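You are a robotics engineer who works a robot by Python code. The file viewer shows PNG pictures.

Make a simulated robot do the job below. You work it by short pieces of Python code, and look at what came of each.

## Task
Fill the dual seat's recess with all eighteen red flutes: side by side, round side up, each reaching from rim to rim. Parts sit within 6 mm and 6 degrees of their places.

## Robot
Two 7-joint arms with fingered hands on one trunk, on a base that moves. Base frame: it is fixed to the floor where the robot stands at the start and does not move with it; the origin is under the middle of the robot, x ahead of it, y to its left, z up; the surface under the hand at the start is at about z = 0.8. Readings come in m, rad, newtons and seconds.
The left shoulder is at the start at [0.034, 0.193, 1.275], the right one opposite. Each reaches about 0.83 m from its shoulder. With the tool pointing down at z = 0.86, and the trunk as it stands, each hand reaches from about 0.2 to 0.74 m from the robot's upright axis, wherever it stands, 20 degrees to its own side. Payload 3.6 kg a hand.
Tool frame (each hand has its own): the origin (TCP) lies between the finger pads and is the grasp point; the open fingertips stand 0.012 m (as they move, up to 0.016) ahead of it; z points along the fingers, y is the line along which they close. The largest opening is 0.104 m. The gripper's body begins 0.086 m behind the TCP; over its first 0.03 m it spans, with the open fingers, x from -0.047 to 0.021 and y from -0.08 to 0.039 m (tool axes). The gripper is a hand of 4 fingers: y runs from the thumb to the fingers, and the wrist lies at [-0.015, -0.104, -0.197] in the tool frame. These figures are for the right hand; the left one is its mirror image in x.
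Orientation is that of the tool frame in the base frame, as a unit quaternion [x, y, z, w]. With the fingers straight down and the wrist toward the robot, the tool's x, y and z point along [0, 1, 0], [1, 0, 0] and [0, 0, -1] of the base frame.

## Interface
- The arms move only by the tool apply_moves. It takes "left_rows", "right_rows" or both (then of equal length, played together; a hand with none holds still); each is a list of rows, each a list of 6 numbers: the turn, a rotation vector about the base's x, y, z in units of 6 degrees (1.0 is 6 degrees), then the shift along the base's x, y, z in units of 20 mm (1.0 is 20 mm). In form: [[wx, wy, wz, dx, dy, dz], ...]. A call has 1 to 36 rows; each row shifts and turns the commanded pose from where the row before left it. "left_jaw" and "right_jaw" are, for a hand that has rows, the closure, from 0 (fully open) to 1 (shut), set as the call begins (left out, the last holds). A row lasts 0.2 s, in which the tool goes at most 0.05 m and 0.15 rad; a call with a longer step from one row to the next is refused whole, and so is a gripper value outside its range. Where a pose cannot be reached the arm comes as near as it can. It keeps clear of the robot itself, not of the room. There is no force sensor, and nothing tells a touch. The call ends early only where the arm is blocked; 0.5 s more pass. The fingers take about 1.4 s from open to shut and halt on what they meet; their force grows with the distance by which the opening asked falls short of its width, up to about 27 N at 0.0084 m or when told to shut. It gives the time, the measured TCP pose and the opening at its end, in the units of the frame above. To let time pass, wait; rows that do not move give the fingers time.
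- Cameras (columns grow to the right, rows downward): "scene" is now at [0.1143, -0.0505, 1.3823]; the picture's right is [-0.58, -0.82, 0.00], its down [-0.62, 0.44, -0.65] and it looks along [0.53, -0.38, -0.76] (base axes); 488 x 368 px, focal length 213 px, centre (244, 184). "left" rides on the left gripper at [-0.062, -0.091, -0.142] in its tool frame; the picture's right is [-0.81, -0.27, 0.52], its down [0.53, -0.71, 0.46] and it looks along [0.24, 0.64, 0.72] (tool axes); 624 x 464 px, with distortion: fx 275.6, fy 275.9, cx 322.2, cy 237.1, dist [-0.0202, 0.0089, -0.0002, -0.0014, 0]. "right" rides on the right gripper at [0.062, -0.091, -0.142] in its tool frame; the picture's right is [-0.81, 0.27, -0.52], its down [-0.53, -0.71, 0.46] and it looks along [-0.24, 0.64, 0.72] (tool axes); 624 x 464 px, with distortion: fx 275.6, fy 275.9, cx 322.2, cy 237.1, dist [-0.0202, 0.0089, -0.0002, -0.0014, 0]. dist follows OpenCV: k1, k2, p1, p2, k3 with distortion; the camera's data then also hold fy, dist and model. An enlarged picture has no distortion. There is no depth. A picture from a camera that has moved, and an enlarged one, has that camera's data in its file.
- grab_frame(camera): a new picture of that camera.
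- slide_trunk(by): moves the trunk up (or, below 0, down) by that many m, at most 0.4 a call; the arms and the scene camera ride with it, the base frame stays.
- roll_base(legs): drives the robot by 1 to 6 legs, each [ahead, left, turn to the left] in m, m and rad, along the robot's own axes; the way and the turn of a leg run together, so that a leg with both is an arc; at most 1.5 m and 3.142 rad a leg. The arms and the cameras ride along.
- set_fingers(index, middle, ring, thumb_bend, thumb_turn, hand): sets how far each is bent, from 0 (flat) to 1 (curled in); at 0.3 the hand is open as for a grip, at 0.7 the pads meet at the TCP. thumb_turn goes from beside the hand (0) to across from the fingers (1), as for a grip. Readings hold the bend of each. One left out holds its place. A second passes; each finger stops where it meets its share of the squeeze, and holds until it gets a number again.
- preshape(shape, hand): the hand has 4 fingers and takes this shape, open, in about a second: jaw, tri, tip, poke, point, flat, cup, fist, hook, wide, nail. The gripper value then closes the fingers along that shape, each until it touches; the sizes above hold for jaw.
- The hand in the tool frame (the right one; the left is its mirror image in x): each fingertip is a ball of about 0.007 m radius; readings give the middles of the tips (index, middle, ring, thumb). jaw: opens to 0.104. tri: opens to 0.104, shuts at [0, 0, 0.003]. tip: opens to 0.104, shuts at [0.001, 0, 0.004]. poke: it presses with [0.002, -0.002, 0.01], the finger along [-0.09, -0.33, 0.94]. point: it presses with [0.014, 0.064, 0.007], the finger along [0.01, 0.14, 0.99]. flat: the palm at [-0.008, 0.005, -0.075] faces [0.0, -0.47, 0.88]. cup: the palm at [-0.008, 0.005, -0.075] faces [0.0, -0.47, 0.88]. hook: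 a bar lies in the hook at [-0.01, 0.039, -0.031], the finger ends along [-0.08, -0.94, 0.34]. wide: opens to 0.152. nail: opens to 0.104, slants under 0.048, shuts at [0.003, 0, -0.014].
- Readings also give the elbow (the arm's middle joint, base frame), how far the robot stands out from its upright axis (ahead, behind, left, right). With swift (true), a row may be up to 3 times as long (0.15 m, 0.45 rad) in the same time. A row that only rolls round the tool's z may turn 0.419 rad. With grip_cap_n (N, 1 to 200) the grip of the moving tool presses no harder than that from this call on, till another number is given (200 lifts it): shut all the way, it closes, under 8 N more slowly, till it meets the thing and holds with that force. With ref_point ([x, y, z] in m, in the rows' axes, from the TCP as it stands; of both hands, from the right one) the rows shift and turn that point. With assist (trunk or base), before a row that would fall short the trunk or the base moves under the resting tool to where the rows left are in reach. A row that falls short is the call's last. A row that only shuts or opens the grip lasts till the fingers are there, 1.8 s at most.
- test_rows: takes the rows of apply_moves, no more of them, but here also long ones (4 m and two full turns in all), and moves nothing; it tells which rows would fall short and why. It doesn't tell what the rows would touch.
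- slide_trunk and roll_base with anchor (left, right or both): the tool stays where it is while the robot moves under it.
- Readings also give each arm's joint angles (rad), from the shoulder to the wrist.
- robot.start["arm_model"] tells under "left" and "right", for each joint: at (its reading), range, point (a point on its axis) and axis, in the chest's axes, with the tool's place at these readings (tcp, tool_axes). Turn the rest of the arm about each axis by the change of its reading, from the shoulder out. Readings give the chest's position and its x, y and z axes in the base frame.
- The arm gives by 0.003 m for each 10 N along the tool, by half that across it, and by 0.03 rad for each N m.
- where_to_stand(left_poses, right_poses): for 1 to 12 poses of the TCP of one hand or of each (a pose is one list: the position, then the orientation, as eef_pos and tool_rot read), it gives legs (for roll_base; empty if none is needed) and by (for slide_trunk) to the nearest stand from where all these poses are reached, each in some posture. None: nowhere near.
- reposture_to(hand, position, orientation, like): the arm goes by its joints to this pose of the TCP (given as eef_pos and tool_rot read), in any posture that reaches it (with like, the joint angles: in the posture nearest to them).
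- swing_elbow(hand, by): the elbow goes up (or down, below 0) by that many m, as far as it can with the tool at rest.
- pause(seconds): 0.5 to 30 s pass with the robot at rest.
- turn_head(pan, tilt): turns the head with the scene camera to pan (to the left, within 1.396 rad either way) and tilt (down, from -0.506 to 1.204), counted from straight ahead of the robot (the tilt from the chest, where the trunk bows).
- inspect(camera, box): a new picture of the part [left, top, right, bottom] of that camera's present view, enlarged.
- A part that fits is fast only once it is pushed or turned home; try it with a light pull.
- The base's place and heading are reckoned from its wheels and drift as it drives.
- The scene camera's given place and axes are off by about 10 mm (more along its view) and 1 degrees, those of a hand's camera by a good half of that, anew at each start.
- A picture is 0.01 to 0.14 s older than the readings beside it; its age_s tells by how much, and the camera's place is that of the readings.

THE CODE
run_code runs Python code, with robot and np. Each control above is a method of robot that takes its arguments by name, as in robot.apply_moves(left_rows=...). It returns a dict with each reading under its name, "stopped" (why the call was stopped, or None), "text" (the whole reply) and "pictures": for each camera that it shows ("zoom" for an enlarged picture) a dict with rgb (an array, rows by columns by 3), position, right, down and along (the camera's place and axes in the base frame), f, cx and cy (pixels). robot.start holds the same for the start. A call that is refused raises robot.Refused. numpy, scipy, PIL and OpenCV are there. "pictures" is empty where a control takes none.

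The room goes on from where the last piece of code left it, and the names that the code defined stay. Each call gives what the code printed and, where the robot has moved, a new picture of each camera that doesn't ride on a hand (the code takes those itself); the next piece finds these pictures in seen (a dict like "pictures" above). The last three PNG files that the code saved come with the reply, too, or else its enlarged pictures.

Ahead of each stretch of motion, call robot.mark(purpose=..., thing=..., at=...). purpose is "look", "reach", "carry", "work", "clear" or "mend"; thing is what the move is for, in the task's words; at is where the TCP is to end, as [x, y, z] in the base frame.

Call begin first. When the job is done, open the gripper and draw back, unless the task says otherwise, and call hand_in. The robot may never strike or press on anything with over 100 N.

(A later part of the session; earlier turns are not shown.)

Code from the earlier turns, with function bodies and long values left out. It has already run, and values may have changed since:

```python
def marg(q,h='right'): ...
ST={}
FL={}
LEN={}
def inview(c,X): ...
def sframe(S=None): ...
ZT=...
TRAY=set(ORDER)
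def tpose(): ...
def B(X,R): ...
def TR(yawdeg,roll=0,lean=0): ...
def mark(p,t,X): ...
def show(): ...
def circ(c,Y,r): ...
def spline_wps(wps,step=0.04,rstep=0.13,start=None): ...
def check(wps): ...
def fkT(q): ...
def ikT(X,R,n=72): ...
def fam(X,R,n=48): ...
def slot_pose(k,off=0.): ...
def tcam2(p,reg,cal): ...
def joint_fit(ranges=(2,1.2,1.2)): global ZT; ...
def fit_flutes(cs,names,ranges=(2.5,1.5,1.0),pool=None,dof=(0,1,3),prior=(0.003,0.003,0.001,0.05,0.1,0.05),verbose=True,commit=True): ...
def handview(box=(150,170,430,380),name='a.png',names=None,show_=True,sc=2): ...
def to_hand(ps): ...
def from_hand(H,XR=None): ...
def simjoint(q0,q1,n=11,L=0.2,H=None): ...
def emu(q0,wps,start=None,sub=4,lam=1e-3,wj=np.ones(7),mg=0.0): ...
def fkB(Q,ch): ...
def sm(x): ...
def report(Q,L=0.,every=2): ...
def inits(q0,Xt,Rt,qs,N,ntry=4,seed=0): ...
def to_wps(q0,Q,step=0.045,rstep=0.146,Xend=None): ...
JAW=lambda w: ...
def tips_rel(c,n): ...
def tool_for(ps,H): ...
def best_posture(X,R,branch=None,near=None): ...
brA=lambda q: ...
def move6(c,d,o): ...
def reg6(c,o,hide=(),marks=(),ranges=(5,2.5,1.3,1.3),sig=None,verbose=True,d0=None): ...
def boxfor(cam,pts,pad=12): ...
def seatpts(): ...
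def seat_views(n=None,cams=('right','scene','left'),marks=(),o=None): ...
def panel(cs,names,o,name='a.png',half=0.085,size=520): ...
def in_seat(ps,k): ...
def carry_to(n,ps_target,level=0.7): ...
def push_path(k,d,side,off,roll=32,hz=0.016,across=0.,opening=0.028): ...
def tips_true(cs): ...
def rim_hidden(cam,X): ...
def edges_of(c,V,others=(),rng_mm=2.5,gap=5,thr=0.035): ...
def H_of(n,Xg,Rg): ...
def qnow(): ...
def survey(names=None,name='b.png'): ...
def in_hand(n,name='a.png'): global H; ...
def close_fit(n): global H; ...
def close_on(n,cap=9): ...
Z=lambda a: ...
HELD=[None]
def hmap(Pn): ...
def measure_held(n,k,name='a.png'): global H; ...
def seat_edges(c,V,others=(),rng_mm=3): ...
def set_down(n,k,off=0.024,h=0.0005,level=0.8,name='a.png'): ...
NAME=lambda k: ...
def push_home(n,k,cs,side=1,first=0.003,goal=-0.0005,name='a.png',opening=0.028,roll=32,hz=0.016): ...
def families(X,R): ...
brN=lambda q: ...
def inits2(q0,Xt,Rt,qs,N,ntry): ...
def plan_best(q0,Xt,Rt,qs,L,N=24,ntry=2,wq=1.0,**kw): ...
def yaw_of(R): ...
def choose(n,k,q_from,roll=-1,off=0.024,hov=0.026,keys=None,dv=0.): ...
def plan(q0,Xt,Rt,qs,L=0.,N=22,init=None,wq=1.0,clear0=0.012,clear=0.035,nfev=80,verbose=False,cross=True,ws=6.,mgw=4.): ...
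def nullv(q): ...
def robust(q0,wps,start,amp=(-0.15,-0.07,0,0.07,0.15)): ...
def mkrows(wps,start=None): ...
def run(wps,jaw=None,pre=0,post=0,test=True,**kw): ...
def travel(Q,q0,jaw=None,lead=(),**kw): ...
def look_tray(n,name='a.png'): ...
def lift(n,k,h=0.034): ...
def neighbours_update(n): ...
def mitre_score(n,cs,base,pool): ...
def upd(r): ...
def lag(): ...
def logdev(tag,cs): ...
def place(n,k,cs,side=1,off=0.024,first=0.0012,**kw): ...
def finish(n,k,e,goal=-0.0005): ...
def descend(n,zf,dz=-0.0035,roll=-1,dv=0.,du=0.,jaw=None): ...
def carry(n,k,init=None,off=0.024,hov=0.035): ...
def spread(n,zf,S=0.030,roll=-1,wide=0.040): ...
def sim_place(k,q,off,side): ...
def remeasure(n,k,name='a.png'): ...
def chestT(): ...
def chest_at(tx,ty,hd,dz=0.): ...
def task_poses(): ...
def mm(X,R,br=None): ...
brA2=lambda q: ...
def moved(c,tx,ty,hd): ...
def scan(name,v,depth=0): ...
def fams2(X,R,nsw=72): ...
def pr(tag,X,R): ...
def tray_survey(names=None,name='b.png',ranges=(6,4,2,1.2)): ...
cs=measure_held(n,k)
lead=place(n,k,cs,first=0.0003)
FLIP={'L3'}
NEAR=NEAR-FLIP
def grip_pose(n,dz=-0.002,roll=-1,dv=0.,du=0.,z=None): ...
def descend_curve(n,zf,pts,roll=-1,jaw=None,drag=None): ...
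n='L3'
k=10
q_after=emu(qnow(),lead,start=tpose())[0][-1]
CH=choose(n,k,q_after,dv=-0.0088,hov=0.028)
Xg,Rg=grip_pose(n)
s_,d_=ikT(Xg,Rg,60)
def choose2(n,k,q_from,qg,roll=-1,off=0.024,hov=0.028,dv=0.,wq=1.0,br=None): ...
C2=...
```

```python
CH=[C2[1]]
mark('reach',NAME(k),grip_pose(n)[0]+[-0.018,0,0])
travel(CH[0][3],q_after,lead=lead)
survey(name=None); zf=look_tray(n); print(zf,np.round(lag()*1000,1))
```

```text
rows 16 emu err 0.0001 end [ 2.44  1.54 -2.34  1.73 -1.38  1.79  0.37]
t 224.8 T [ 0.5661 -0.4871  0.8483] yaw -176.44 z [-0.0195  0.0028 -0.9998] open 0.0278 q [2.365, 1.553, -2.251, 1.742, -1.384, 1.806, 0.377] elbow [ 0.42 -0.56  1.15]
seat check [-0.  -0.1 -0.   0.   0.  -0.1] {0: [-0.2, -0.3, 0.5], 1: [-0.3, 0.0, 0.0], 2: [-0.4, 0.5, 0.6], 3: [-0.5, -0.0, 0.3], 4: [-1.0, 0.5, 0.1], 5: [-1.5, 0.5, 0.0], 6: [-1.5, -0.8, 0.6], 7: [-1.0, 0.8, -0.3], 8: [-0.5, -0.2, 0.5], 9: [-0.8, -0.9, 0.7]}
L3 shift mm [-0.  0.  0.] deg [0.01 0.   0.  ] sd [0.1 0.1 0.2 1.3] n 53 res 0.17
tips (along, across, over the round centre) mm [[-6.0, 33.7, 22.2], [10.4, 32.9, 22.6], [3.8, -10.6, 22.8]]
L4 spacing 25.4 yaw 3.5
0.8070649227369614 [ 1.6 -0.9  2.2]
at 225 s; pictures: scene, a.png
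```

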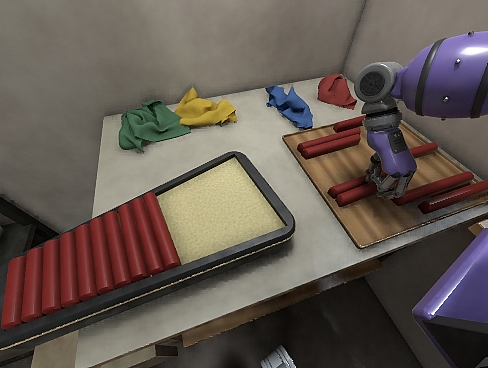

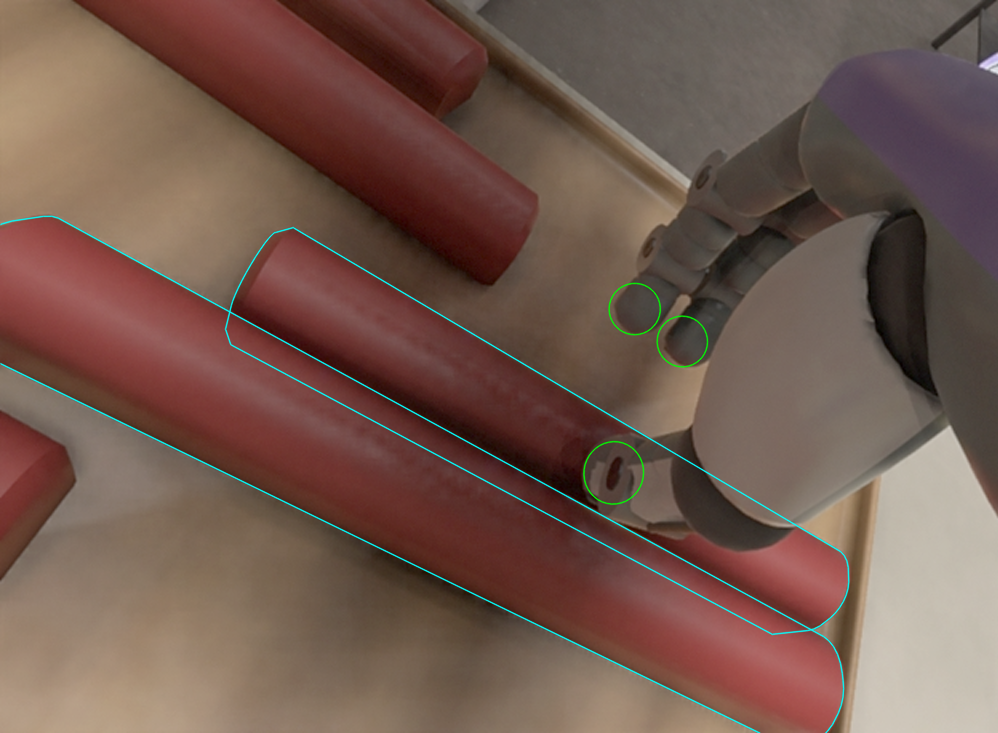

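```python
dz=descend_curve(n,zf,[(0.0093,0.0195),(0.0097,0.016),(0.016,0.0148),(0.026,0.014),(0.0235,0.0108),(0.020,0.004),(0.0193,-0.0035)],drag=0.0184)
handview(box=(70,140,450,425),names=[n,'L4'],sc=1.3);
```

```text
t 226.4 T [ 0.5586 -0.4911  0.825 ] yaw -176.53 z [-0.0204 -0.0061 -0.9998] open 0.0277 q [2.297, 1.536, -2.274, 1.726, -1.398, 1.723, 0.361] elbow [ 0.42 -0.56  1.15]
L3 shift mm [-0.4 -0.2 -1.1] deg [-0.26  0.    0.  ] sd [0.1 0.1 0.1 1. ] n 79 res 0.17
tips (along, across, over the round centre) mm [[-7.6, 25.4, 0.1], [8.8, 24.5, 0.3], [1.8, -19.0, 0.5]]
dz 0.6 lag [ 0.9 -0.3 -0.7]
at 226 s; pictures: scene, a.png
```

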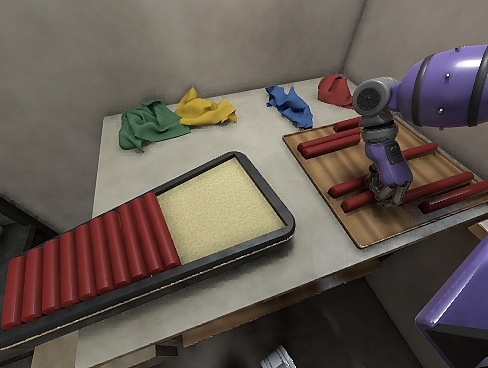

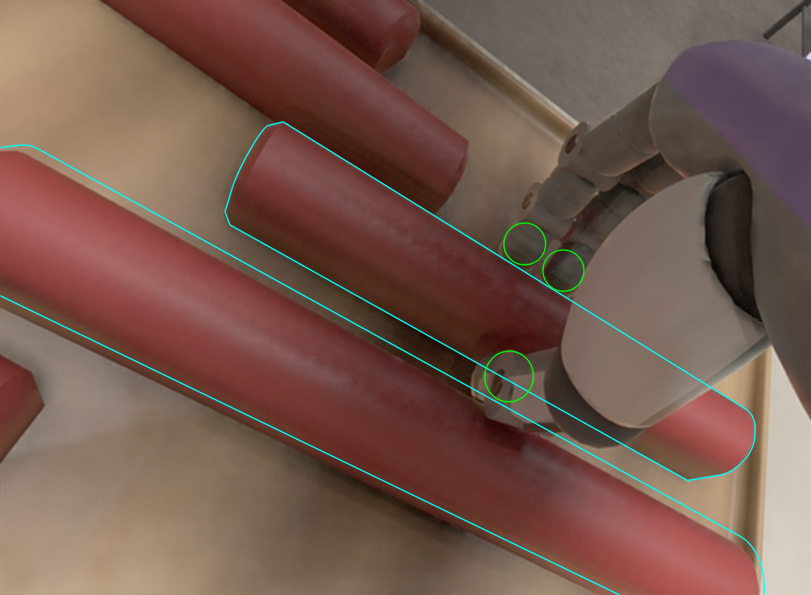

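```python
X_,R_=tpose(); run([(X_+[0.0005,0.001,-0.0042],R_)])
p,c=handview(show_=False); o1=tips_rel(c,n); FL[n]=o1[:4].copy(); print(np.round(lag()*1000,1))
```

```text
t 227.0 T [ 0.5606 -0.4895  0.8208] yaw -176.43 z [-0.0204 -0.0061 -0.9998] open 0.0277 q [2.285, 1.524, -2.279, 1.717, -1.395, 1.707, 0.36] elbow [ 0.43 -0.56  1.15]
L3 shift mm [-0.4  0.6  1.1] deg [-0.04  0.    0.  ] sd [0.1 0.1 0.2 1.1] n 76 res 0.17
tips (along, across, over the round centre) mm [[-6.7, 23.0, -5.2], [9.7, 22.1, -5.0], [2.8, -21.4, -4.8]]
[-0.7 -0.7 -1. ]
at 227 s; pictures: scene, 1200_zoom.png
```

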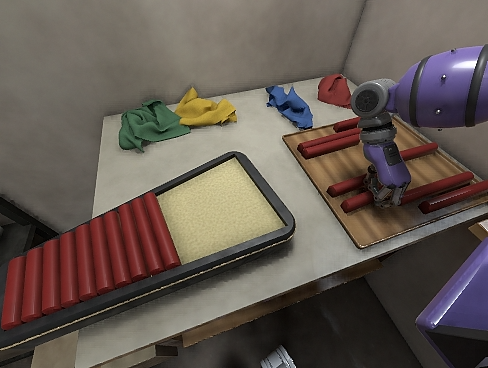

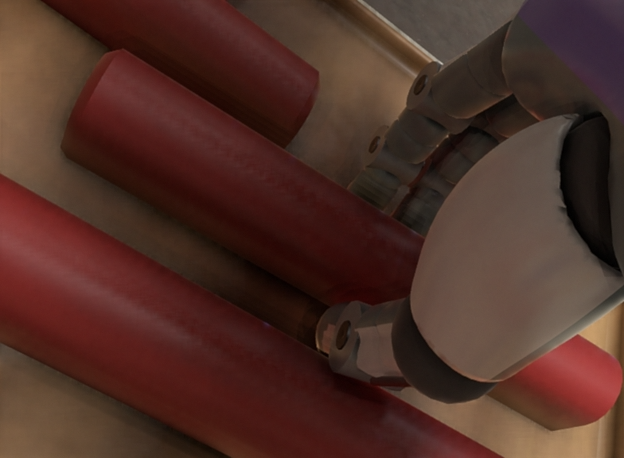

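```python
close_on(n); lift(n,k)
BIAS=np.array([0.0005,0.001,0]); carry(n,k,CH[0][4],off=0.024)
cs=measure_held(n,k); print(np.round(lag()*1000,1))
o,ds,ns=sframe(); t_=tips_true(cs)-FL[n][:3]; print('tips',np.round(np.c_[t_@ds,t_@ns,t_[:,2]]*1000,1).tolist())
```

```text
t 228.1 T [ 0.5606 -0.4896  0.8211] yaw -176.43 z [-0.0204 -0.0061 -0.9998] open 0.0227 q [2.286, 1.525, -2.278, 1.717, -1.396, 1.707, 0.36] elbow [ 0.43 -0.55  1.15]
L3 shift mm [0.7 0.3 1.2] deg [0.03 0.   0.  ] sd [0.1 0.1 0.1 1.1] n 74 res 0.21
tips (along, across, over the round centre) mm [[-7.0, 19.4, -5.1], [11.1, 18.6, -5.8], [1.9, -16.6, -7.1]]
t 229.2 T [ 0.5609 -0.4899  0.8542] yaw -176.27 z [-0.017  -0.0082 -0.9998] open 0.0203 q [2.335, 1.581, -2.197, 1.768, -1.401, 1.834, 0.387] elbow [ 0.41 -0.56  1.15]
L3 shift mm [-1.   1.4 -0.1] deg [-0.44  0.22 -1.05] sd [ 0.1  0.1  0.3  4.1 15.   6.1] n 85 res 0.2
in hand [ 0.0005 -0.0009  0.0129] opening 0.0203
carry cost 2.0
rows 13 emu err 0.0001 end [ 2.24  0.18 -1.98  1.78 -1.45  1.83  0.07]
t 232.3 T [ 0.6182 -0.0519  0.8987] yaw -80.28 z [ 0.0203 -0.0129 -0.9997] open 0.0207 q [2.265, 0.164, -2.012, 1.775, -1.424, 1.798, 0.063] elbow [ 0.61 -0.21  1.21]
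right reg mm/mrad [-2.1 -1.  -0.4  0.4  0.2 -1.1] n 300 res 0.2
scene reg mm/mrad [-0.   0.1 -0.  -0.  -0.  -0. ] n 205 res 0.05
left reg mm/mrad [ 1.2 -0.2 -0.2 -0.   0.6  0.3] n 128 res 0.1
L3 shift mm [1.5 1.2 0.8] deg [ 0.61 -1.82  0.09] sd [0.1 0.1 0.1 1.1 9.6 1.1] n 201 res 0.21
slot 10 [23.6 -0.6 34.7 -0.4 -1.9 -0.2]
[-0.5 -0.1  0.9]
tips [[19.1, 5.1, 8.7], [19.6, -11.1, 7.5], [-16.6, -2.1, 7.7]]
at 232 s; pictures: scene, b.png, a.png
```

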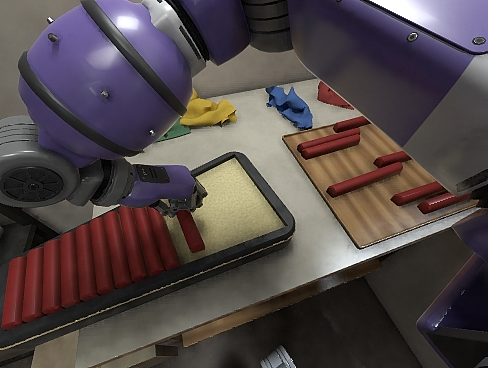

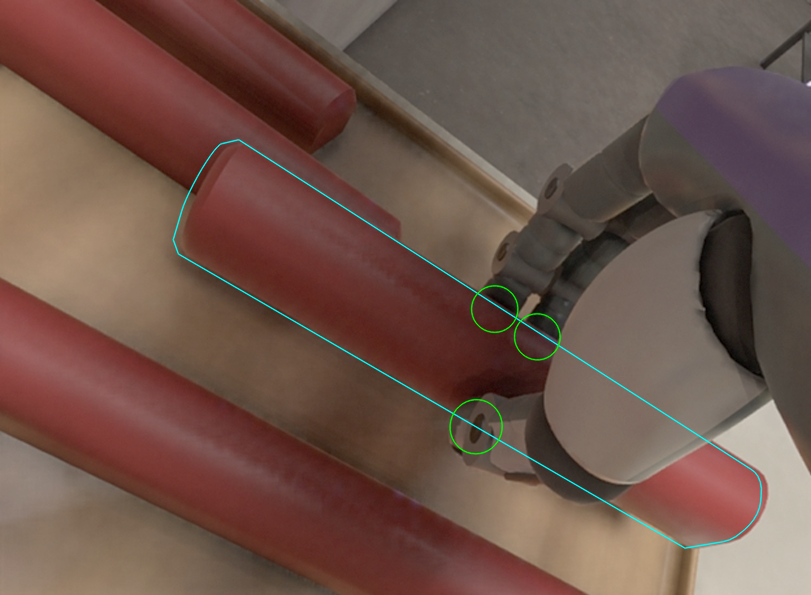

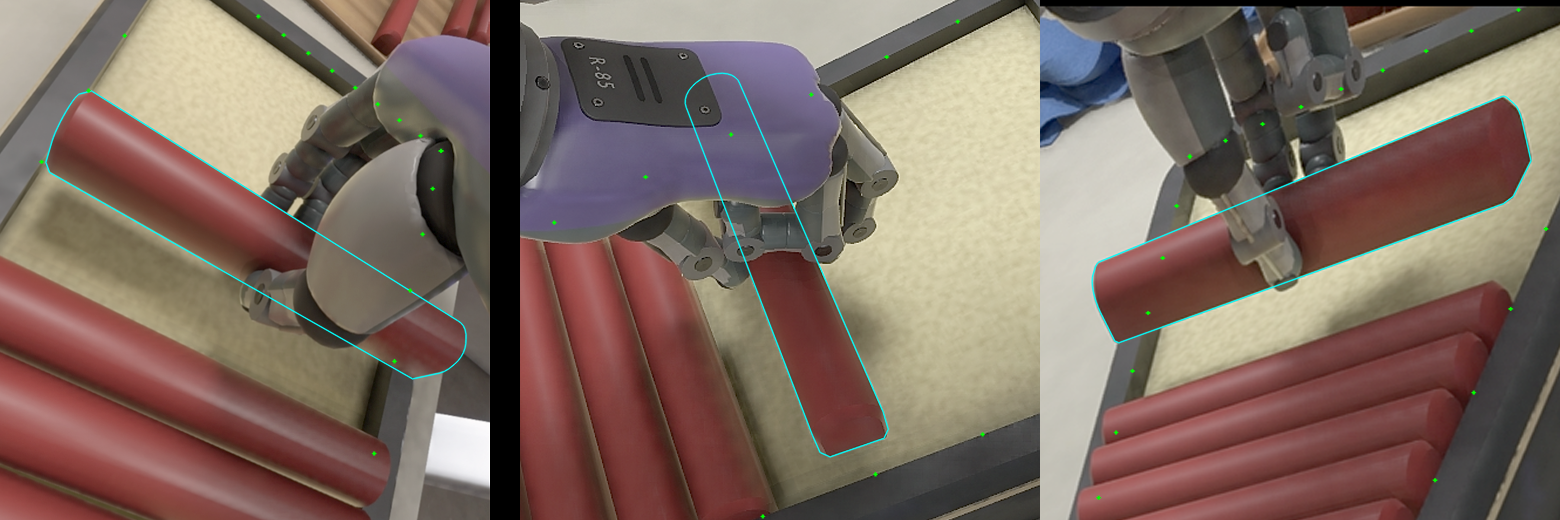

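```python
lead=place(n,k,cs,first=0.0003)
tray_survey(['L4','L7','L8'])
n='L7'; k=11
q_after=emu(qnow(),lead,start=tpose())[0][-1]
```

```text
true-commanded hover [-1.6 -0.9 -1.3]
t 233.4 T [ 0.6176 -0.0511  0.8654] yaw -79.69 z [ 0.0298 -0.0309 -0.9991] open 0.0207 q [2.22, 0.124, -2.07, 1.738, -1.468, 1.758, 0.073] elbow [ 0.61 -0.2   1.19]
right reg mm/mrad [-0.8 -1.9 -0.4 -0.4 -0.4  0.4] n 285 res 0.14
scene reg mm/mrad [ 0.   0.  -0.1 -0.1  0.   0. ] n 209 res 0.04
left reg mm/mrad [ 1.1 -0.3 -0.1  0.1  0.6  0.1] n 124 res 0.08
L3 shift mm [0.2 0.  0.2] deg [ 0.07 -0.94  0.22] sd [ 0.1  0.4  0.1  1.6 27.6  1.8] n 139 res 0.22
down 10 [24.   0.2  0.7  0.1 -0.9  0.2]
true-commanded down [-1.5 -0.9 -0.3]
t 235.9 T [ 0.6181 -0.0315  0.8812] yaw -80.25 z [-0.0907  0.5145 -0.8527] open 0.0258 q [2.201, 0.531, -1.925, 2.004, -1.585, 1.36, -0.026] elbow [ 0.62 -0.32  1.19]
right reg mm/mrad [-2.1 -1.1 -0.1  1.5  0.5  0.6] n 278 res 0.1
scene reg mm/mrad [ 0.   0.  -0.   0.1  0.  -0.2] n 162 res 0.04
left reg mm/mrad [ 1.1 -0.4 -0.1  0.   0.5  0.2] n 154 res 0.09
L3 shift mm [ 0.1 -0.3  0. ] deg [-0.03  0.    0.  ] sd [0.1 0.  0.6] n 136 res 0.4
pushed 10 [ 0.6  0.1  0.  -0.   0.   0. ] tips [[19.6, 8.6, 15.4], [20.4, -9.1, 15.3], [-15.7, -0.6, 38.3]]
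true-commanded pushed [-1.6 -1.1 -0.2]
L4 shift mm [2.7 1.  0. ] deg [-0.66  0.    0.  ] sd [0.1 0.1 0.8] n 83 res 0.29
L7 shift mm [10.4  1.   0. ] deg [2.4 0.  0. ] sd [0.1 0.2 1.3] n 97 res 0.23
L8 shift mm [ 2.9 -0.1  0. ] deg [0.66 0.   0.  ] sd [0.1 0.2 1.4] n 64 res 0.17
{'L4': [0.6075, -0.5054, np.float64(2.9)], 'L7': [0.7435, -0.4914, np.float64(1.8)], 'L8': [0.7689, -0.5009, np.float64(1.9)], 'R1': [0.4921, -0.674, np.float64(179.9)], 'R2': [0.5284, -0.645, np.float64(-0.2)], 'R5': [0.6432, -0.6719, np.float64(-0.5)], 'R9': [0.8187, -0.6588, np.float64(182.1)]}
at 236 s; pictures: scene, a.png, b.png
```

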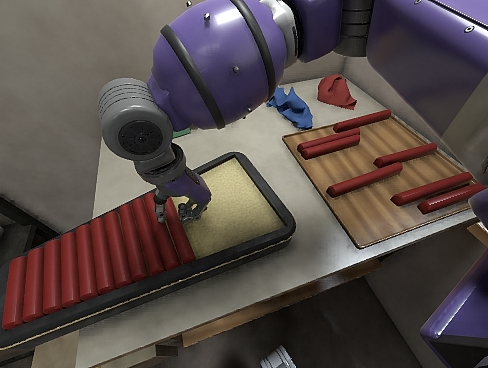

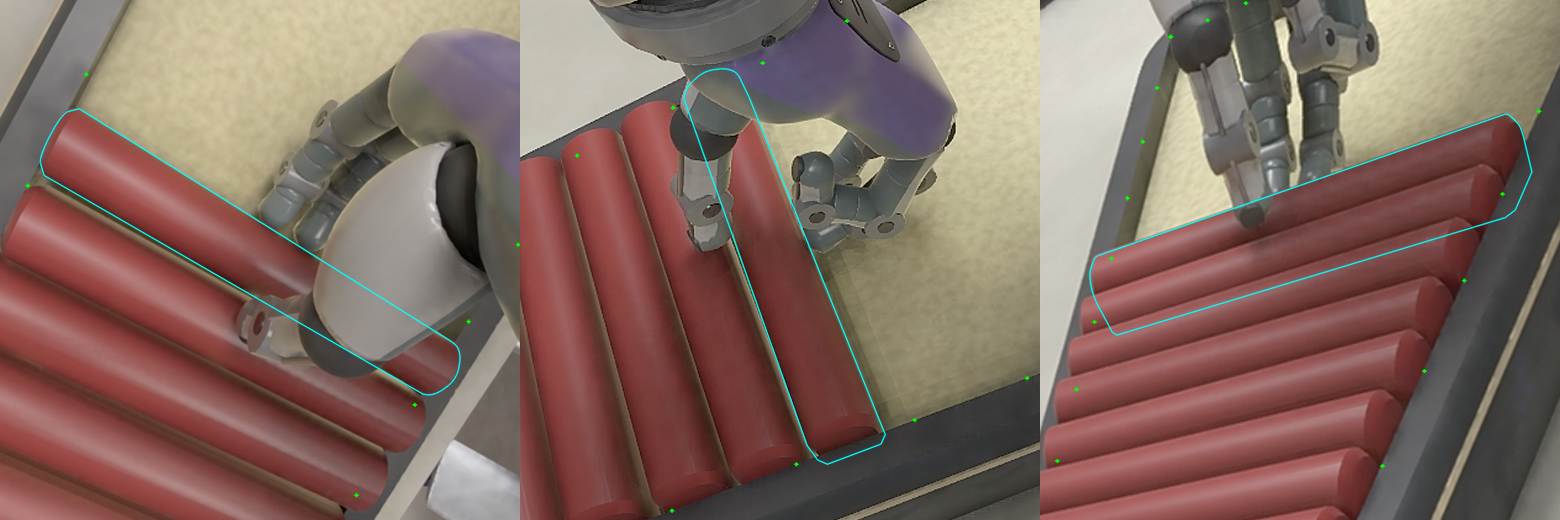

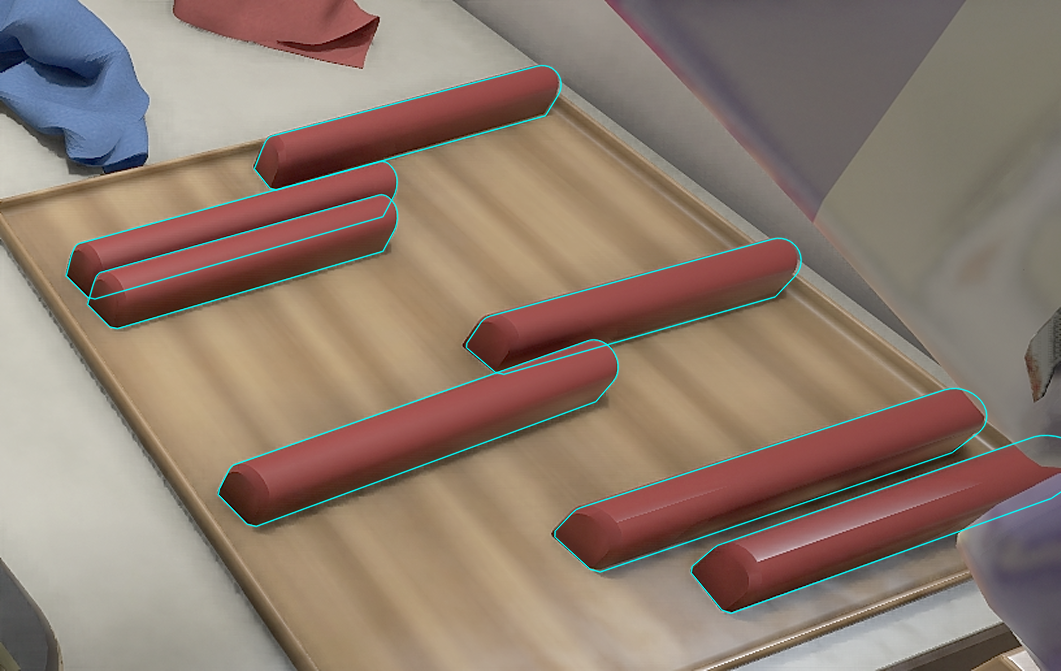

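```python
CH=choose(n,k,q_after,keys=[(1,-1,-1)],dv=-0.0108,hov=0.028)
mark('reach',NAME(k),grip_pose(n)[0]+[-0.018,0,0])
travel(CH[0][3],q_after,lead=lead,jaw=JAW(0.032))
survey(name=None); zf=look_tray(n); print(zf,np.round(lag()*1000,1),ST['right_fingertips'])
```

```text
place posture [ 2.41  0.17 -2.18  1.84 -1.33  1.64  0.01] 0.37
(1, -1, -1) cost 3.3 2.6 rows 14 14 turn -83 pick [ 2.03  1.66 -2.02  1.73 -2.06  0.49 -2.52] m 0.48 place [ 2.27  0.25 -2.01  1.84 -1.45  1.81  0.04]
rows 16 emu err 0.0001 end [ 2.09  1.74 -1.98  1.81 -2.02  0.59 -2.6 ]
t 239.6 T [ 0.7326 -0.4903  0.8519] yaw 1.6 z [ 0.0183  0.0024 -0.9998] open 0.0302 q [1.948, 1.735, -1.85, 1.813, -2.016, 0.572, -2.571] elbow [ 0.37 -0.57  1.16]
seat check [ 0.1  0.  -0.   0.   0.  -0. ] {0: [-0.2, -0.3, 0.5], 1: [-0.3, 0.0, 0.1], 2: [-0.3, 0.5, 0.6], 3: [-0.5, -0.1, 0.3], 4: [-1.0, 0.4, 0.1], 5: [-1.5, 0.5, -0.0], 6: [-1.5, -0.8, 0.6], 7: [-1.0, 0.7, -0.2], 8: [-0.5, -0.2, 0.5], 9: [-0.8, -0.9, 0.7], 10: [0.7, 0.3, -0.0]}
L7 shift mm [ 0. -0.  0.] deg [0. 0. 0.] sd [0.1 0.1 0.2 1.6] n 58 res 0.11
tips (along, across, over the round centre) mm [[-11.4, 12.2, 25.6], [6.7, 12.1, 26.2], [-2.1, -35.5, 26.2]]
L8 spacing 25.2 yaw 1.9
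0.8070453811789434 [-0.8 -0.6 -0.1] [[0.0091, 0.0235, 0.0043], [-0.009, 0.0234, 0.0037], [-0.0245, -0.0067, -0.0562], [-0.0004, -0.0242, 0.0028]]
at 240 s; pictures: scene, a.png
```

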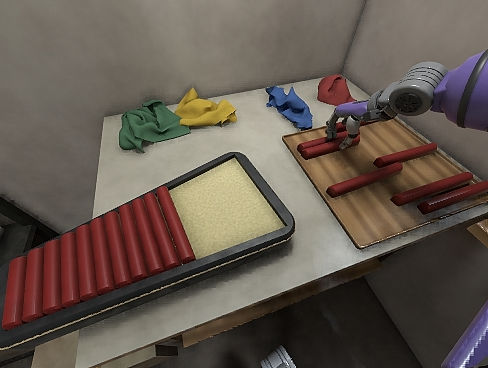

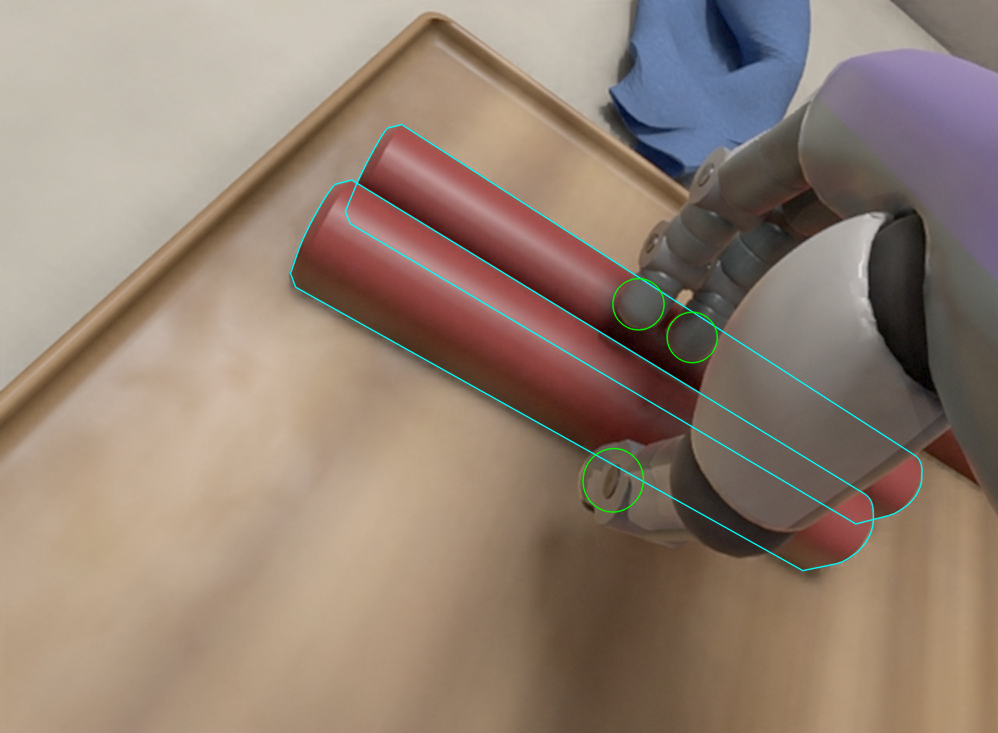

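```python
dz=descend_curve(n,zf,[(-0.0113,0.020),(-0.0117,0.0163),(-0.018,0.015),(-0.028,0.0142),(-0.0255,0.011),(-0.0228,0.0045),(-0.0222,-0.003)],drag=-0.0184)
handview(box=(70,140,450,425),names=[n,'L8'],sc=1.3);
```

```text
t 241.4 T [ 0.7203 -0.494   0.8235] yaw 2.08 z [ 0.0177  0.0052 -0.9998] open 0.0302 q [1.895, 1.726, -1.908, 1.801, -2.103, 0.471, -2.492] elbow [ 0.37 -0.58  1.16]
L7 shift mm [-0.1 -0.1  0.2] deg [0.05 0.   0.  ] sd [0.1 0.1 0.2 1.2] n 60 res 0.08
tips (along, across, over the round centre) mm [[-9.0, 19.9, -3.0], [9.1, 20.4, -2.5], [2.2, -27.5, -2.4]]
dz -2.2 lag [ 1.6  0.2 -1.6]
at 241 s; pictures: scene, a.png
```

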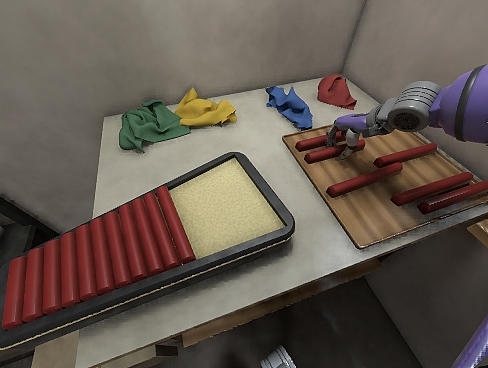

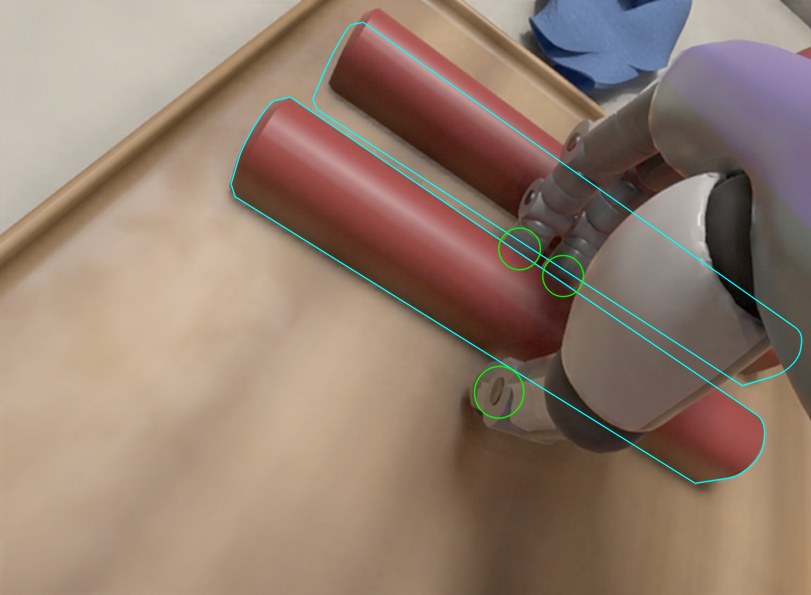

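```python
close_on(n); lift(n,k)
carry(n,k,CH[0][4],off=0.024)
cs=measure_held(n,k); print(np.round(lag()*1000,1))
o,ds,ns=sframe(); t_=tips_true(cs)-FL[n][:3]; print('tips',np.round(np.c_[t_@ds,t_@ns,t_[:,2]]*1000,1).tolist())
```

```text
t 242.3 T [ 0.7203 -0.4941  0.8233] yaw 2.08 z [ 0.0177  0.0052 -0.9998] open 0.0209 q [1.894, 1.726, -1.908, 1.801, -2.103, 0.471, -2.494] elbow [ 0.37 -0.58  1.16]
L7 shift mm [-0.2 -0.1  0.4] deg [0.11 0.   0.  ] sd [0.1 0.1 0.1 1.1] n 58 res 0.14
tips (along, across, over the round centre) mm [[-8.6, 17.9, -3.3], [9.5, 17.4, -4.2], [1.4, -19.0, -3.1]]
t 243.3 T [ 0.7223 -0.4936  0.8556] yaw 2.08 z [ 0.0177  0.0052 -0.9998] open 0.0205 q [1.925, 1.78, -1.806, 1.854, -1.993, 0.583, -2.604] elbow [ 0.35 -0.58  1.16]
L7 shift mm [-1.9 -0.1  2.6] deg [-0.43 -0.55  0.71] sd [ 0.2  0.1  0.3  3.4 11.9  5.3] n 82 res 0.14
in hand [ 0.001  -0.0013  0.013 ] opening 0.0205
carry cost 2.9
rows 14 emu err 0.0 end [ 2.25  0.25 -1.99  1.83 -1.46  1.84  0.03]
t 246.6 T [ 0.6236 -0.0778  0.9018] yaw -80.18 z [-0.0052 -0.0327 -0.9995] open 0.0206 q [2.328, 0.22, -2.07, 1.829, -1.395, 1.763, 0.016] elbow [ 0.61 -0.23  1.23]
right reg mm/mrad [-1.1 -2.   1.1 -1.2  1.3  1.2] n 268 res 0.32
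scene reg mm/mrad [-0.   0.3 -0.1 -0.   0.  -0.1] n 180 res 0.04
left reg mm/mrad [ 1.1 -0.2 -0.1 -0.1  0.5  0.3] n 77 res 0.13
L7 shift mm [ 0.3  0.4 -3.1] deg [ 0.05 -0.39 -0.19] sd [0.1 0.1 0.1 1.1 6.8 1.1] n 198 res 0.32
slot 11 [25.4 -0.1 35.2 -1.2 -0.1 -0.3]
[-0.5  0.4 -2.3]
tips [[20.2, 8.1, 12.8], [19.6, -11.3, 13.1], [-16.9, -1.3, 12.6]]
at 247 s; pictures: scene, b.png, a.png
```

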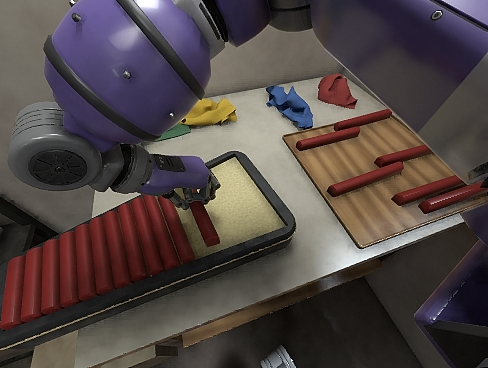

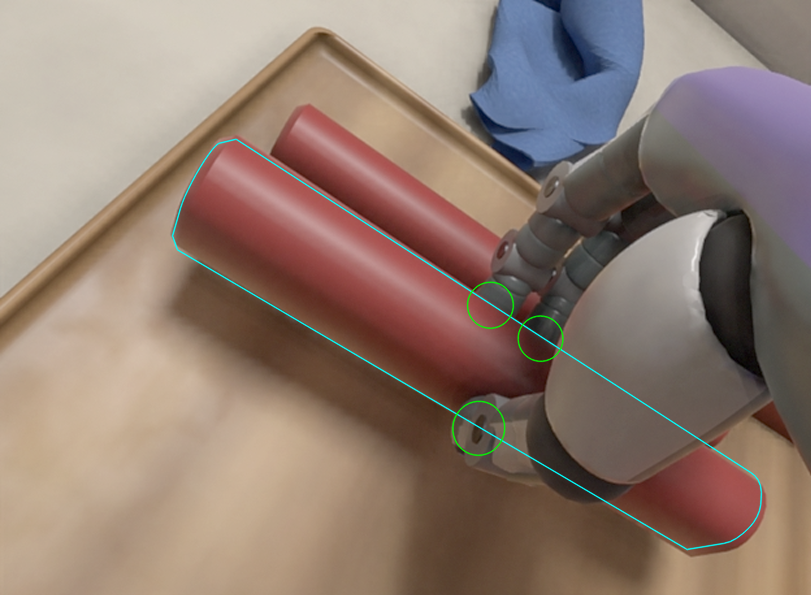

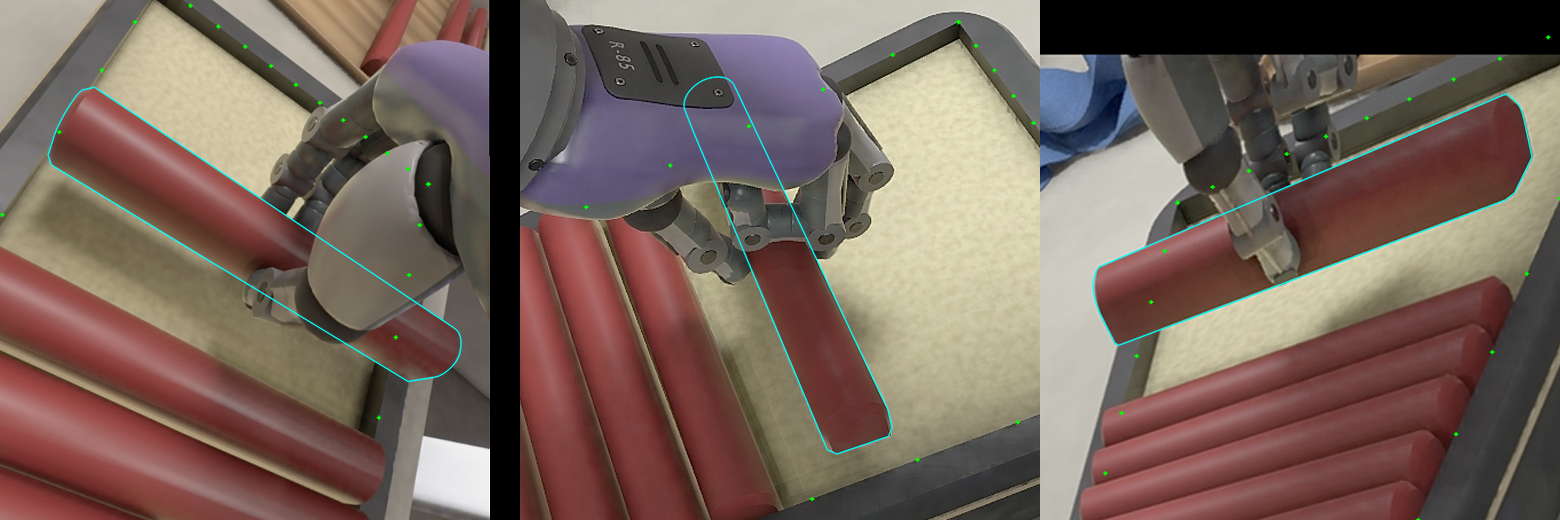

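```python
lead=place(n,k,cs,first=-0.0003)
tray_survey(['L8','R5','R9','R1','R2'],name=None)
n='R5'; k=12
q_after=emu(qnow(),lead,start=tpose())[0][-1]
CH=choose(n,k,q_after,hov=0.028)
report(CH[0][3],every=4); report(CH[0][4],LEN[n],every=4)
```

```text
true-commanded hover [-0.6 -2.4  3.4]
t 247.5 T [ 0.6229 -0.0766  0.8661] yaw -79.03 z [-0.0085 -0.0276 -0.9996] open 0.0206 q [2.257, 0.197, -2.107, 1.803, -1.463, 1.719, 0.023] elbow [ 0.62 -0.22  1.21]
right reg mm/mrad [-1.8 -2.4 -2.  -1.4  1.1  0.4] n 273 res 0.24
scene reg mm/mrad [ 0.1  0.  -0.   0.   0.  -0.1] n 178 res 0.04
left reg mm/mrad [ 1.2 -0.3 -0.1  0.1  0.6  0. ] n 106 res 0.1
L7 shift mm [-0.7 -0.3 -0.2] deg [-0.09  0.5   0.08] sd [ 0.1  0.2  0.1  1.5 12.2  1.6] n 124 res 0.23
down 11 [24.2 -0.7  0.3 -0.1  0.5  0.1]
true-commanded down [-1.6 -3.6 -1.1]
t 250.1 T [ 0.622  -0.0541  0.8828] yaw -80.18 z [-0.0844  0.5236 -0.8477] open 0.0273 q [2.26, 0.606, -1.977, 2.061, -1.585, 1.321, -0.054] elbow [ 0.61 -0.35  1.2 ]
right reg mm/mrad [-0.5 -1.2 -0.5  2.1 -0.2  0.7] n 261 res 0.1
scene reg mm/mrad [ 0.   0.1 -0.   0.  -0.  -0.1] n 142 res 0.04
left reg mm/mrad [ 1.1 -0.3 -0.  -0.   0.5  0.2] n 121 res 0.08
L7 shift mm [-0.3  1.2  0. ] deg [-0.09  0.    0.  ] sd [0.1 0.  0.8] n 137 res 0.63
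pushed 11 [-1.6 -0.1  0.  -0.1  0.   0. ] tips [[20.1, 11.3, 17.3], [19.2, -7.1, 15.1], [-16.3, 0.8, 40.3]]
true-commanded pushed [ 0.1 -1.2 -0.3]
L8 shift mm [6.7 1.1 0. ] deg [-1.72  0.    0.  ] sd [0.1 0.2 1.3] n 92 res 0.43
R5 shift mm [1.  1.1 0. ] deg [0.03 0.   0.  ] sd [0.1 0.2 1.2] n 69 res 0.13
R9 shift mm [1.2 0.3 0. ] deg [0.22 0.   0.  ] sd [0.1 0.2 1.2] n 81 res 0.29
R1 shift mm [0.2 0.1 0. ] deg [-0.  0.  0.] sd [0.  0.2 0.8] n 85 res 0.14
R2 shift mm [0.8 0.8 0. ] deg [-0.12  0.    0.  ] sd [0.1 0.2 0.7] n 88 res 0.22
{'L4': [0.6075, -0.5054, np.float64(2.9)], 'L8': [0.7763, -0.5009, np.float64(0.2)], 'R1': [0.4923, -0.6739, np.float64(179.9)], 'R2': [0.5292, -0.6442, np.float64(-0.3)], 'R5': [0.6443, -0.6708, np.float64(-0.4)], 'R9': [0.8199, -0.6585, np.float64(182.4)]}
place posture [ 2.43  0.26 -2.18  1.91 -1.37  1.65 -0.  ] 0.36
(1, 0, 1) cost 12.2 12.5 rows 41 41 turn 276 pick [ 0.41  1.92 -1.15  1.39  0.86  0.41  1.17] m 0.65 place [ 2.25  0.35 -1.98  1.91 -1.5   1.85  0.03]
(-1, -1, -1) cost 11.0 9.5 rows 29 26 turn -80 pick [ 0.58  1.89 -1.24  1.39 -2.47 -0.37 -1.85] m 0.4 place [ 2.21  0.37 -1.93  1.91 -1.53  1.9   0.03]
(1, 0, -1) cost 7.2 7.1 rows 35 35 turn 268 pick [ 2.25  1.98 -2.12  1.39 -1.23  0.57  2.61] m 0.39 place [ 2.33  0.32 -2.06  1.91 -1.45  1.77  0.02]
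(-1, 0, 1) cost 10.8 10.7 rows 40 41 turn 276 pick [ 2.3   1.99 -2.13  1.39  1.87 -0.59 -0.52] m 0.43 place [ 2.47  0.23 -2.24  1.91 -1.34  1.59 -0.01]
0 [ 0.627 -0.086  0.904] yaw -92 z [-0.    0.47 -0.88] clr 0.016 q [ 2.32  0.65 -1.98  2.07 -1.48  1.41  0.08] el [ 0.6  -0.36  1.22]
4 [ 0.637 -0.183  0.911] yaw -139 z [ 0.17  0.19 -0.97] clr 0.035 q [ 2.37  0.8  -2.05  1.96 -1.22  1.56  0.59] el [ 0.58 -0.41  1.22]
8 [ 0.645 -0.285  0.906] yaw -186 z [ 0.11  0.01 -0.99] clr 0.059 q [ 2.38  1.1  -2.13  1.79 -1.03  1.56  0.93] el [ 0.53 -0.48  1.2 ]
12 [ 0.651 -0.385  0.892] yaw -234 z [ 0.03 -0.   -1.  ] clr 0.054 q [ 2.4   1.44 -2.16  1.61 -0.92  1.46  1.23] el [ 0.45 -0.54  1.17]
16 [ 0.655 -0.487  0.881] yaw 79 z [ 0.02  0.03 -1.  ] clr 0.047 q [ 2.42  1.76 -2.12  1.48 -0.92  1.27  1.59] el [ 0.36 -0.57  1.14]
20 [ 0.652 -0.592  0.869] yaw 33 z [ 0.02  0.02 -1.  ] clr 0.021 q [ 2.35  1.97 -2.02  1.46 -1.07  0.95  2.11] el [ 0.3  -0.58  1.12]
23 [ 0.645 -0.671  0.851] yaw 0 z [ 0.02 -0.   -1.  ] clr 0.003 q [ 2.2   2.01 -1.99  1.43 -1.28  0.64  2.66] el [ 0.28 -0.58  1.14]
0 [ 0.646 -0.634  0.863] yaw 11 z [ 0.02  0.03 -1.  ] clr -0.002 q [ 2.26  2.02 -1.98  1.47 -1.19  0.76  2.46] el [ 0.28 -0.58  1.13]
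4 [ 0.65  -0.525  0.885] yaw 58 z [ 0.04  0.1  -0.99] clr 0.028 q [ 2.44  1.91 -2.07  1.48 -0.93  1.16  1.8 ] el [ 0.32 -0.58  1.12]
8 [ 0.65  -0.431  0.897] yaw -256 z [ 0.    0.07 -1.  ] clr 0.038 q [ 2.46  1.61 -2.18  1.51 -0.85  1.43  1.36] el [ 0.41 -0.56  1.15]
12 [ 0.645 -0.341  0.912] yaw -210 z [ 0.01  0.02 -1.  ] clr 0.028 q [ 2.42  1.27 -2.18  1.65 -0.9   1.59  1.03] el [ 0.49 -0.52  1.19]
16 [ 0.64  -0.254  0.919] yaw -163 z [ 0.04  0.02 -1.  ] clr 0.03 q [ 2.39  0.91 -2.13  1.78 -1.04  1.69  0.7 ] el [ 0.57 -0.44  1.21]
20 [ 0.633 -0.167  0.913] yaw -115 z [ 0.02  0.03 -1.  ] clr 0.022 q [ 2.35  0.56 -2.07  1.87 -1.24  1.75  0.34] el [ 0.61 -0.34  1.22]
23 [ 0.628 -0.103  0.903] yaw -80 z [ 0.   -0.02 -1.  ] clr 0.012 q [ 2.33  0.32 -2.06  1.91 -1.45  1.77  0.02] el [ 0.62 -0.26  1.22]
at 250 s; pictures: scene, a.png
```

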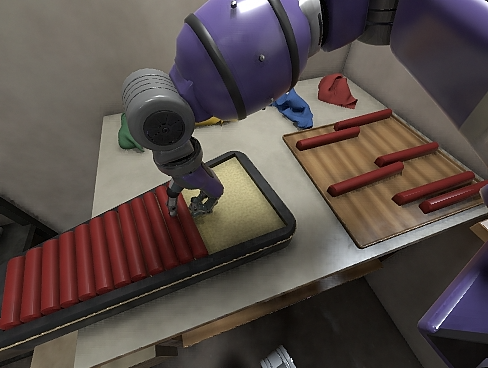

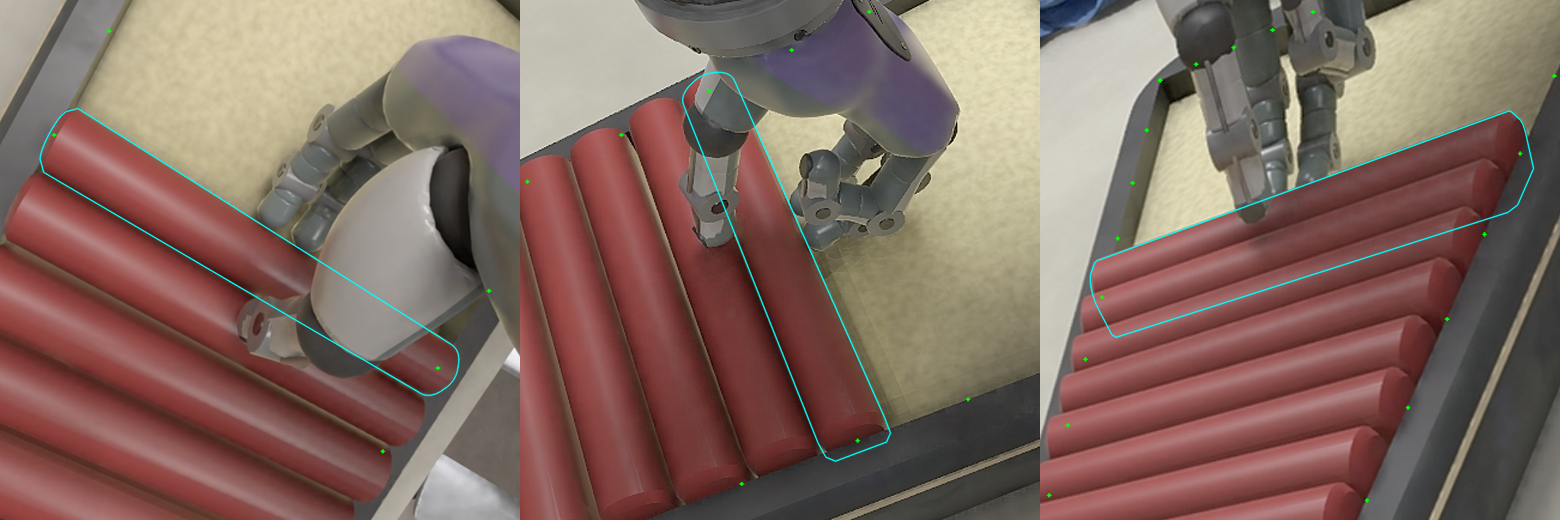

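```python
def list_ik(X,R,cond=lambda q:True,nsw=72):
    s_,d_=ikT(X,R,nsw); print('wrist dist',round(d_,3))
    for q,e_ in s_:
        if q[2]<0.6 and cond(q): print(q.round(2),round(marg(q).min(),2),e_.round(2))
Xg,Rg=grip_pose(n); list_ik(Xg,Rg,lambda q:q[4]+q[6]<-2.5)
for ro in (8,15,-10):
    print('roll',ro); Xg,Rg=grip_pose(n,roll=ro); list_ik(Xg,Rg,lambda q:q[4]+q[6]<-2.5 and q[0]>0.9)
```

```text
wrist dist 0.498
[-1.1   2.42 -1.1   1.39 -0.98 -1.37 -2.05] 0.06 [ 0.58 -0.43  1.14]
[-1.03  2.4  -1.07  1.39 -1.04 -1.32 -2.08] 0.12 [ 0.57 -0.43  1.16]
[-0.97  2.37 -1.05  1.39 -1.1  -1.27 -2.11] 0.18 [ 0.57 -0.44  1.17]
[-0.9   2.35 -1.03  1.39 -1.16 -1.22 -2.13] 0.22 [ 0.56 -0.45  1.18]
[-0.84  2.32 -1.01  1.39 -1.21 -1.16 -2.16] 0.25 [ 0.56 -0.45  1.19]
[-0.77  2.29 -0.99  1.39 -1.27 -1.11 -2.18] 0.28 [ 0.55 -0.46  1.2 ]
[-0.7   2.26 -0.97  1.39 -1.33 -1.05 -2.19] 0.31 [ 0.54 -0.47  1.21]
[-0.63  2.23 -0.96  1.39 -1.38 -1.   -2.21] 0.34 [ 0.53 -0.48  1.22]
[-0.56  2.2  -0.95  1.39 -1.44 -0.94 -2.22] 0.37 [ 0.52 -0.48  1.23]
[-0.48  2.17 -0.94  1.39 -1.5  -0.88 -2.23] 0.4 [ 0.51 -0.49  1.23]
[-0.4   2.13 -0.94  1.39 -1.57 -0.82 -2.23] 0.43 [ 0.5  -0.5   1.24]
[-0.32  2.1  -0.94  1.39 -1.63 -0.77 -2.23] 0.46 [ 0.49 -0.51  1.24]
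[-0.23  2.07 -0.95  1.39 -1.7  -0.71 -2.22] 0.5 [ 0.48 -0.52  1.25]
[-0.13  2.04 -0.97  1.39 -1.78 -0.65 -2.2 ] 0.53 [ 0.46 -0.52  1.25]
[-0.03  2.01 -0.99  1.39 -1.87 -0.6  -2.18] 0.56 [ 0.45 -0.53  1.25]
[ 0.08  1.98 -1.02  1.39 -1.96 -0.54 -2.14] 0.58 [ 0.44 -0.54  1.25]
[ 0.2   1.95 -1.06  1.39 -2.07 -0.49 -2.09] 0.61 [ 0.43 -0.54  1.25]
[ 0.33  1.93 -1.12  1.39 -2.2  -0.44 -2.02] 0.64 [ 0.41 -0.55  1.24]
[ 0.48  1.91 -1.19  1.39 -2.35 -0.4  -1.93] 0.51 [ 0.4  -0.56  1.24]
[ 0.63  1.89 -1.27  1.39 -2.53 -0.36 -1.81] 0.33 [ 0.39 -0.56  1.23]
[ 0.8   1.87 -1.36  1.39 -2.73 -0.33 -1.66] 0.13 [ 0.37 -0.56  1.23]
roll 8
wrist dist 0.51
roll 15
wrist dist 0.523
roll -10
wrist dist 0.491
[ 0.92  1.88 -1.54  1.43 -2.15 -0.41 -2.26] 0.69 [ 0.36 -0.57  1.22]
[ 1.11  1.88 -1.65  1.43 -2.3  -0.36 -2.16] 0.56 [ 0.35 -0.57  1.21]
[ 1.29  1.88 -1.75  1.43 -2.49 -0.32 -2.03] 0.37 [ 0.34 -0.57  1.21]
[ 1.46  1.9  -1.84  1.43 -2.71 -0.29 -1.86] 0.15 [ 0.33 -0.58  1.2 ]
at 250 s; pictures: none, as the robot has not moved
```

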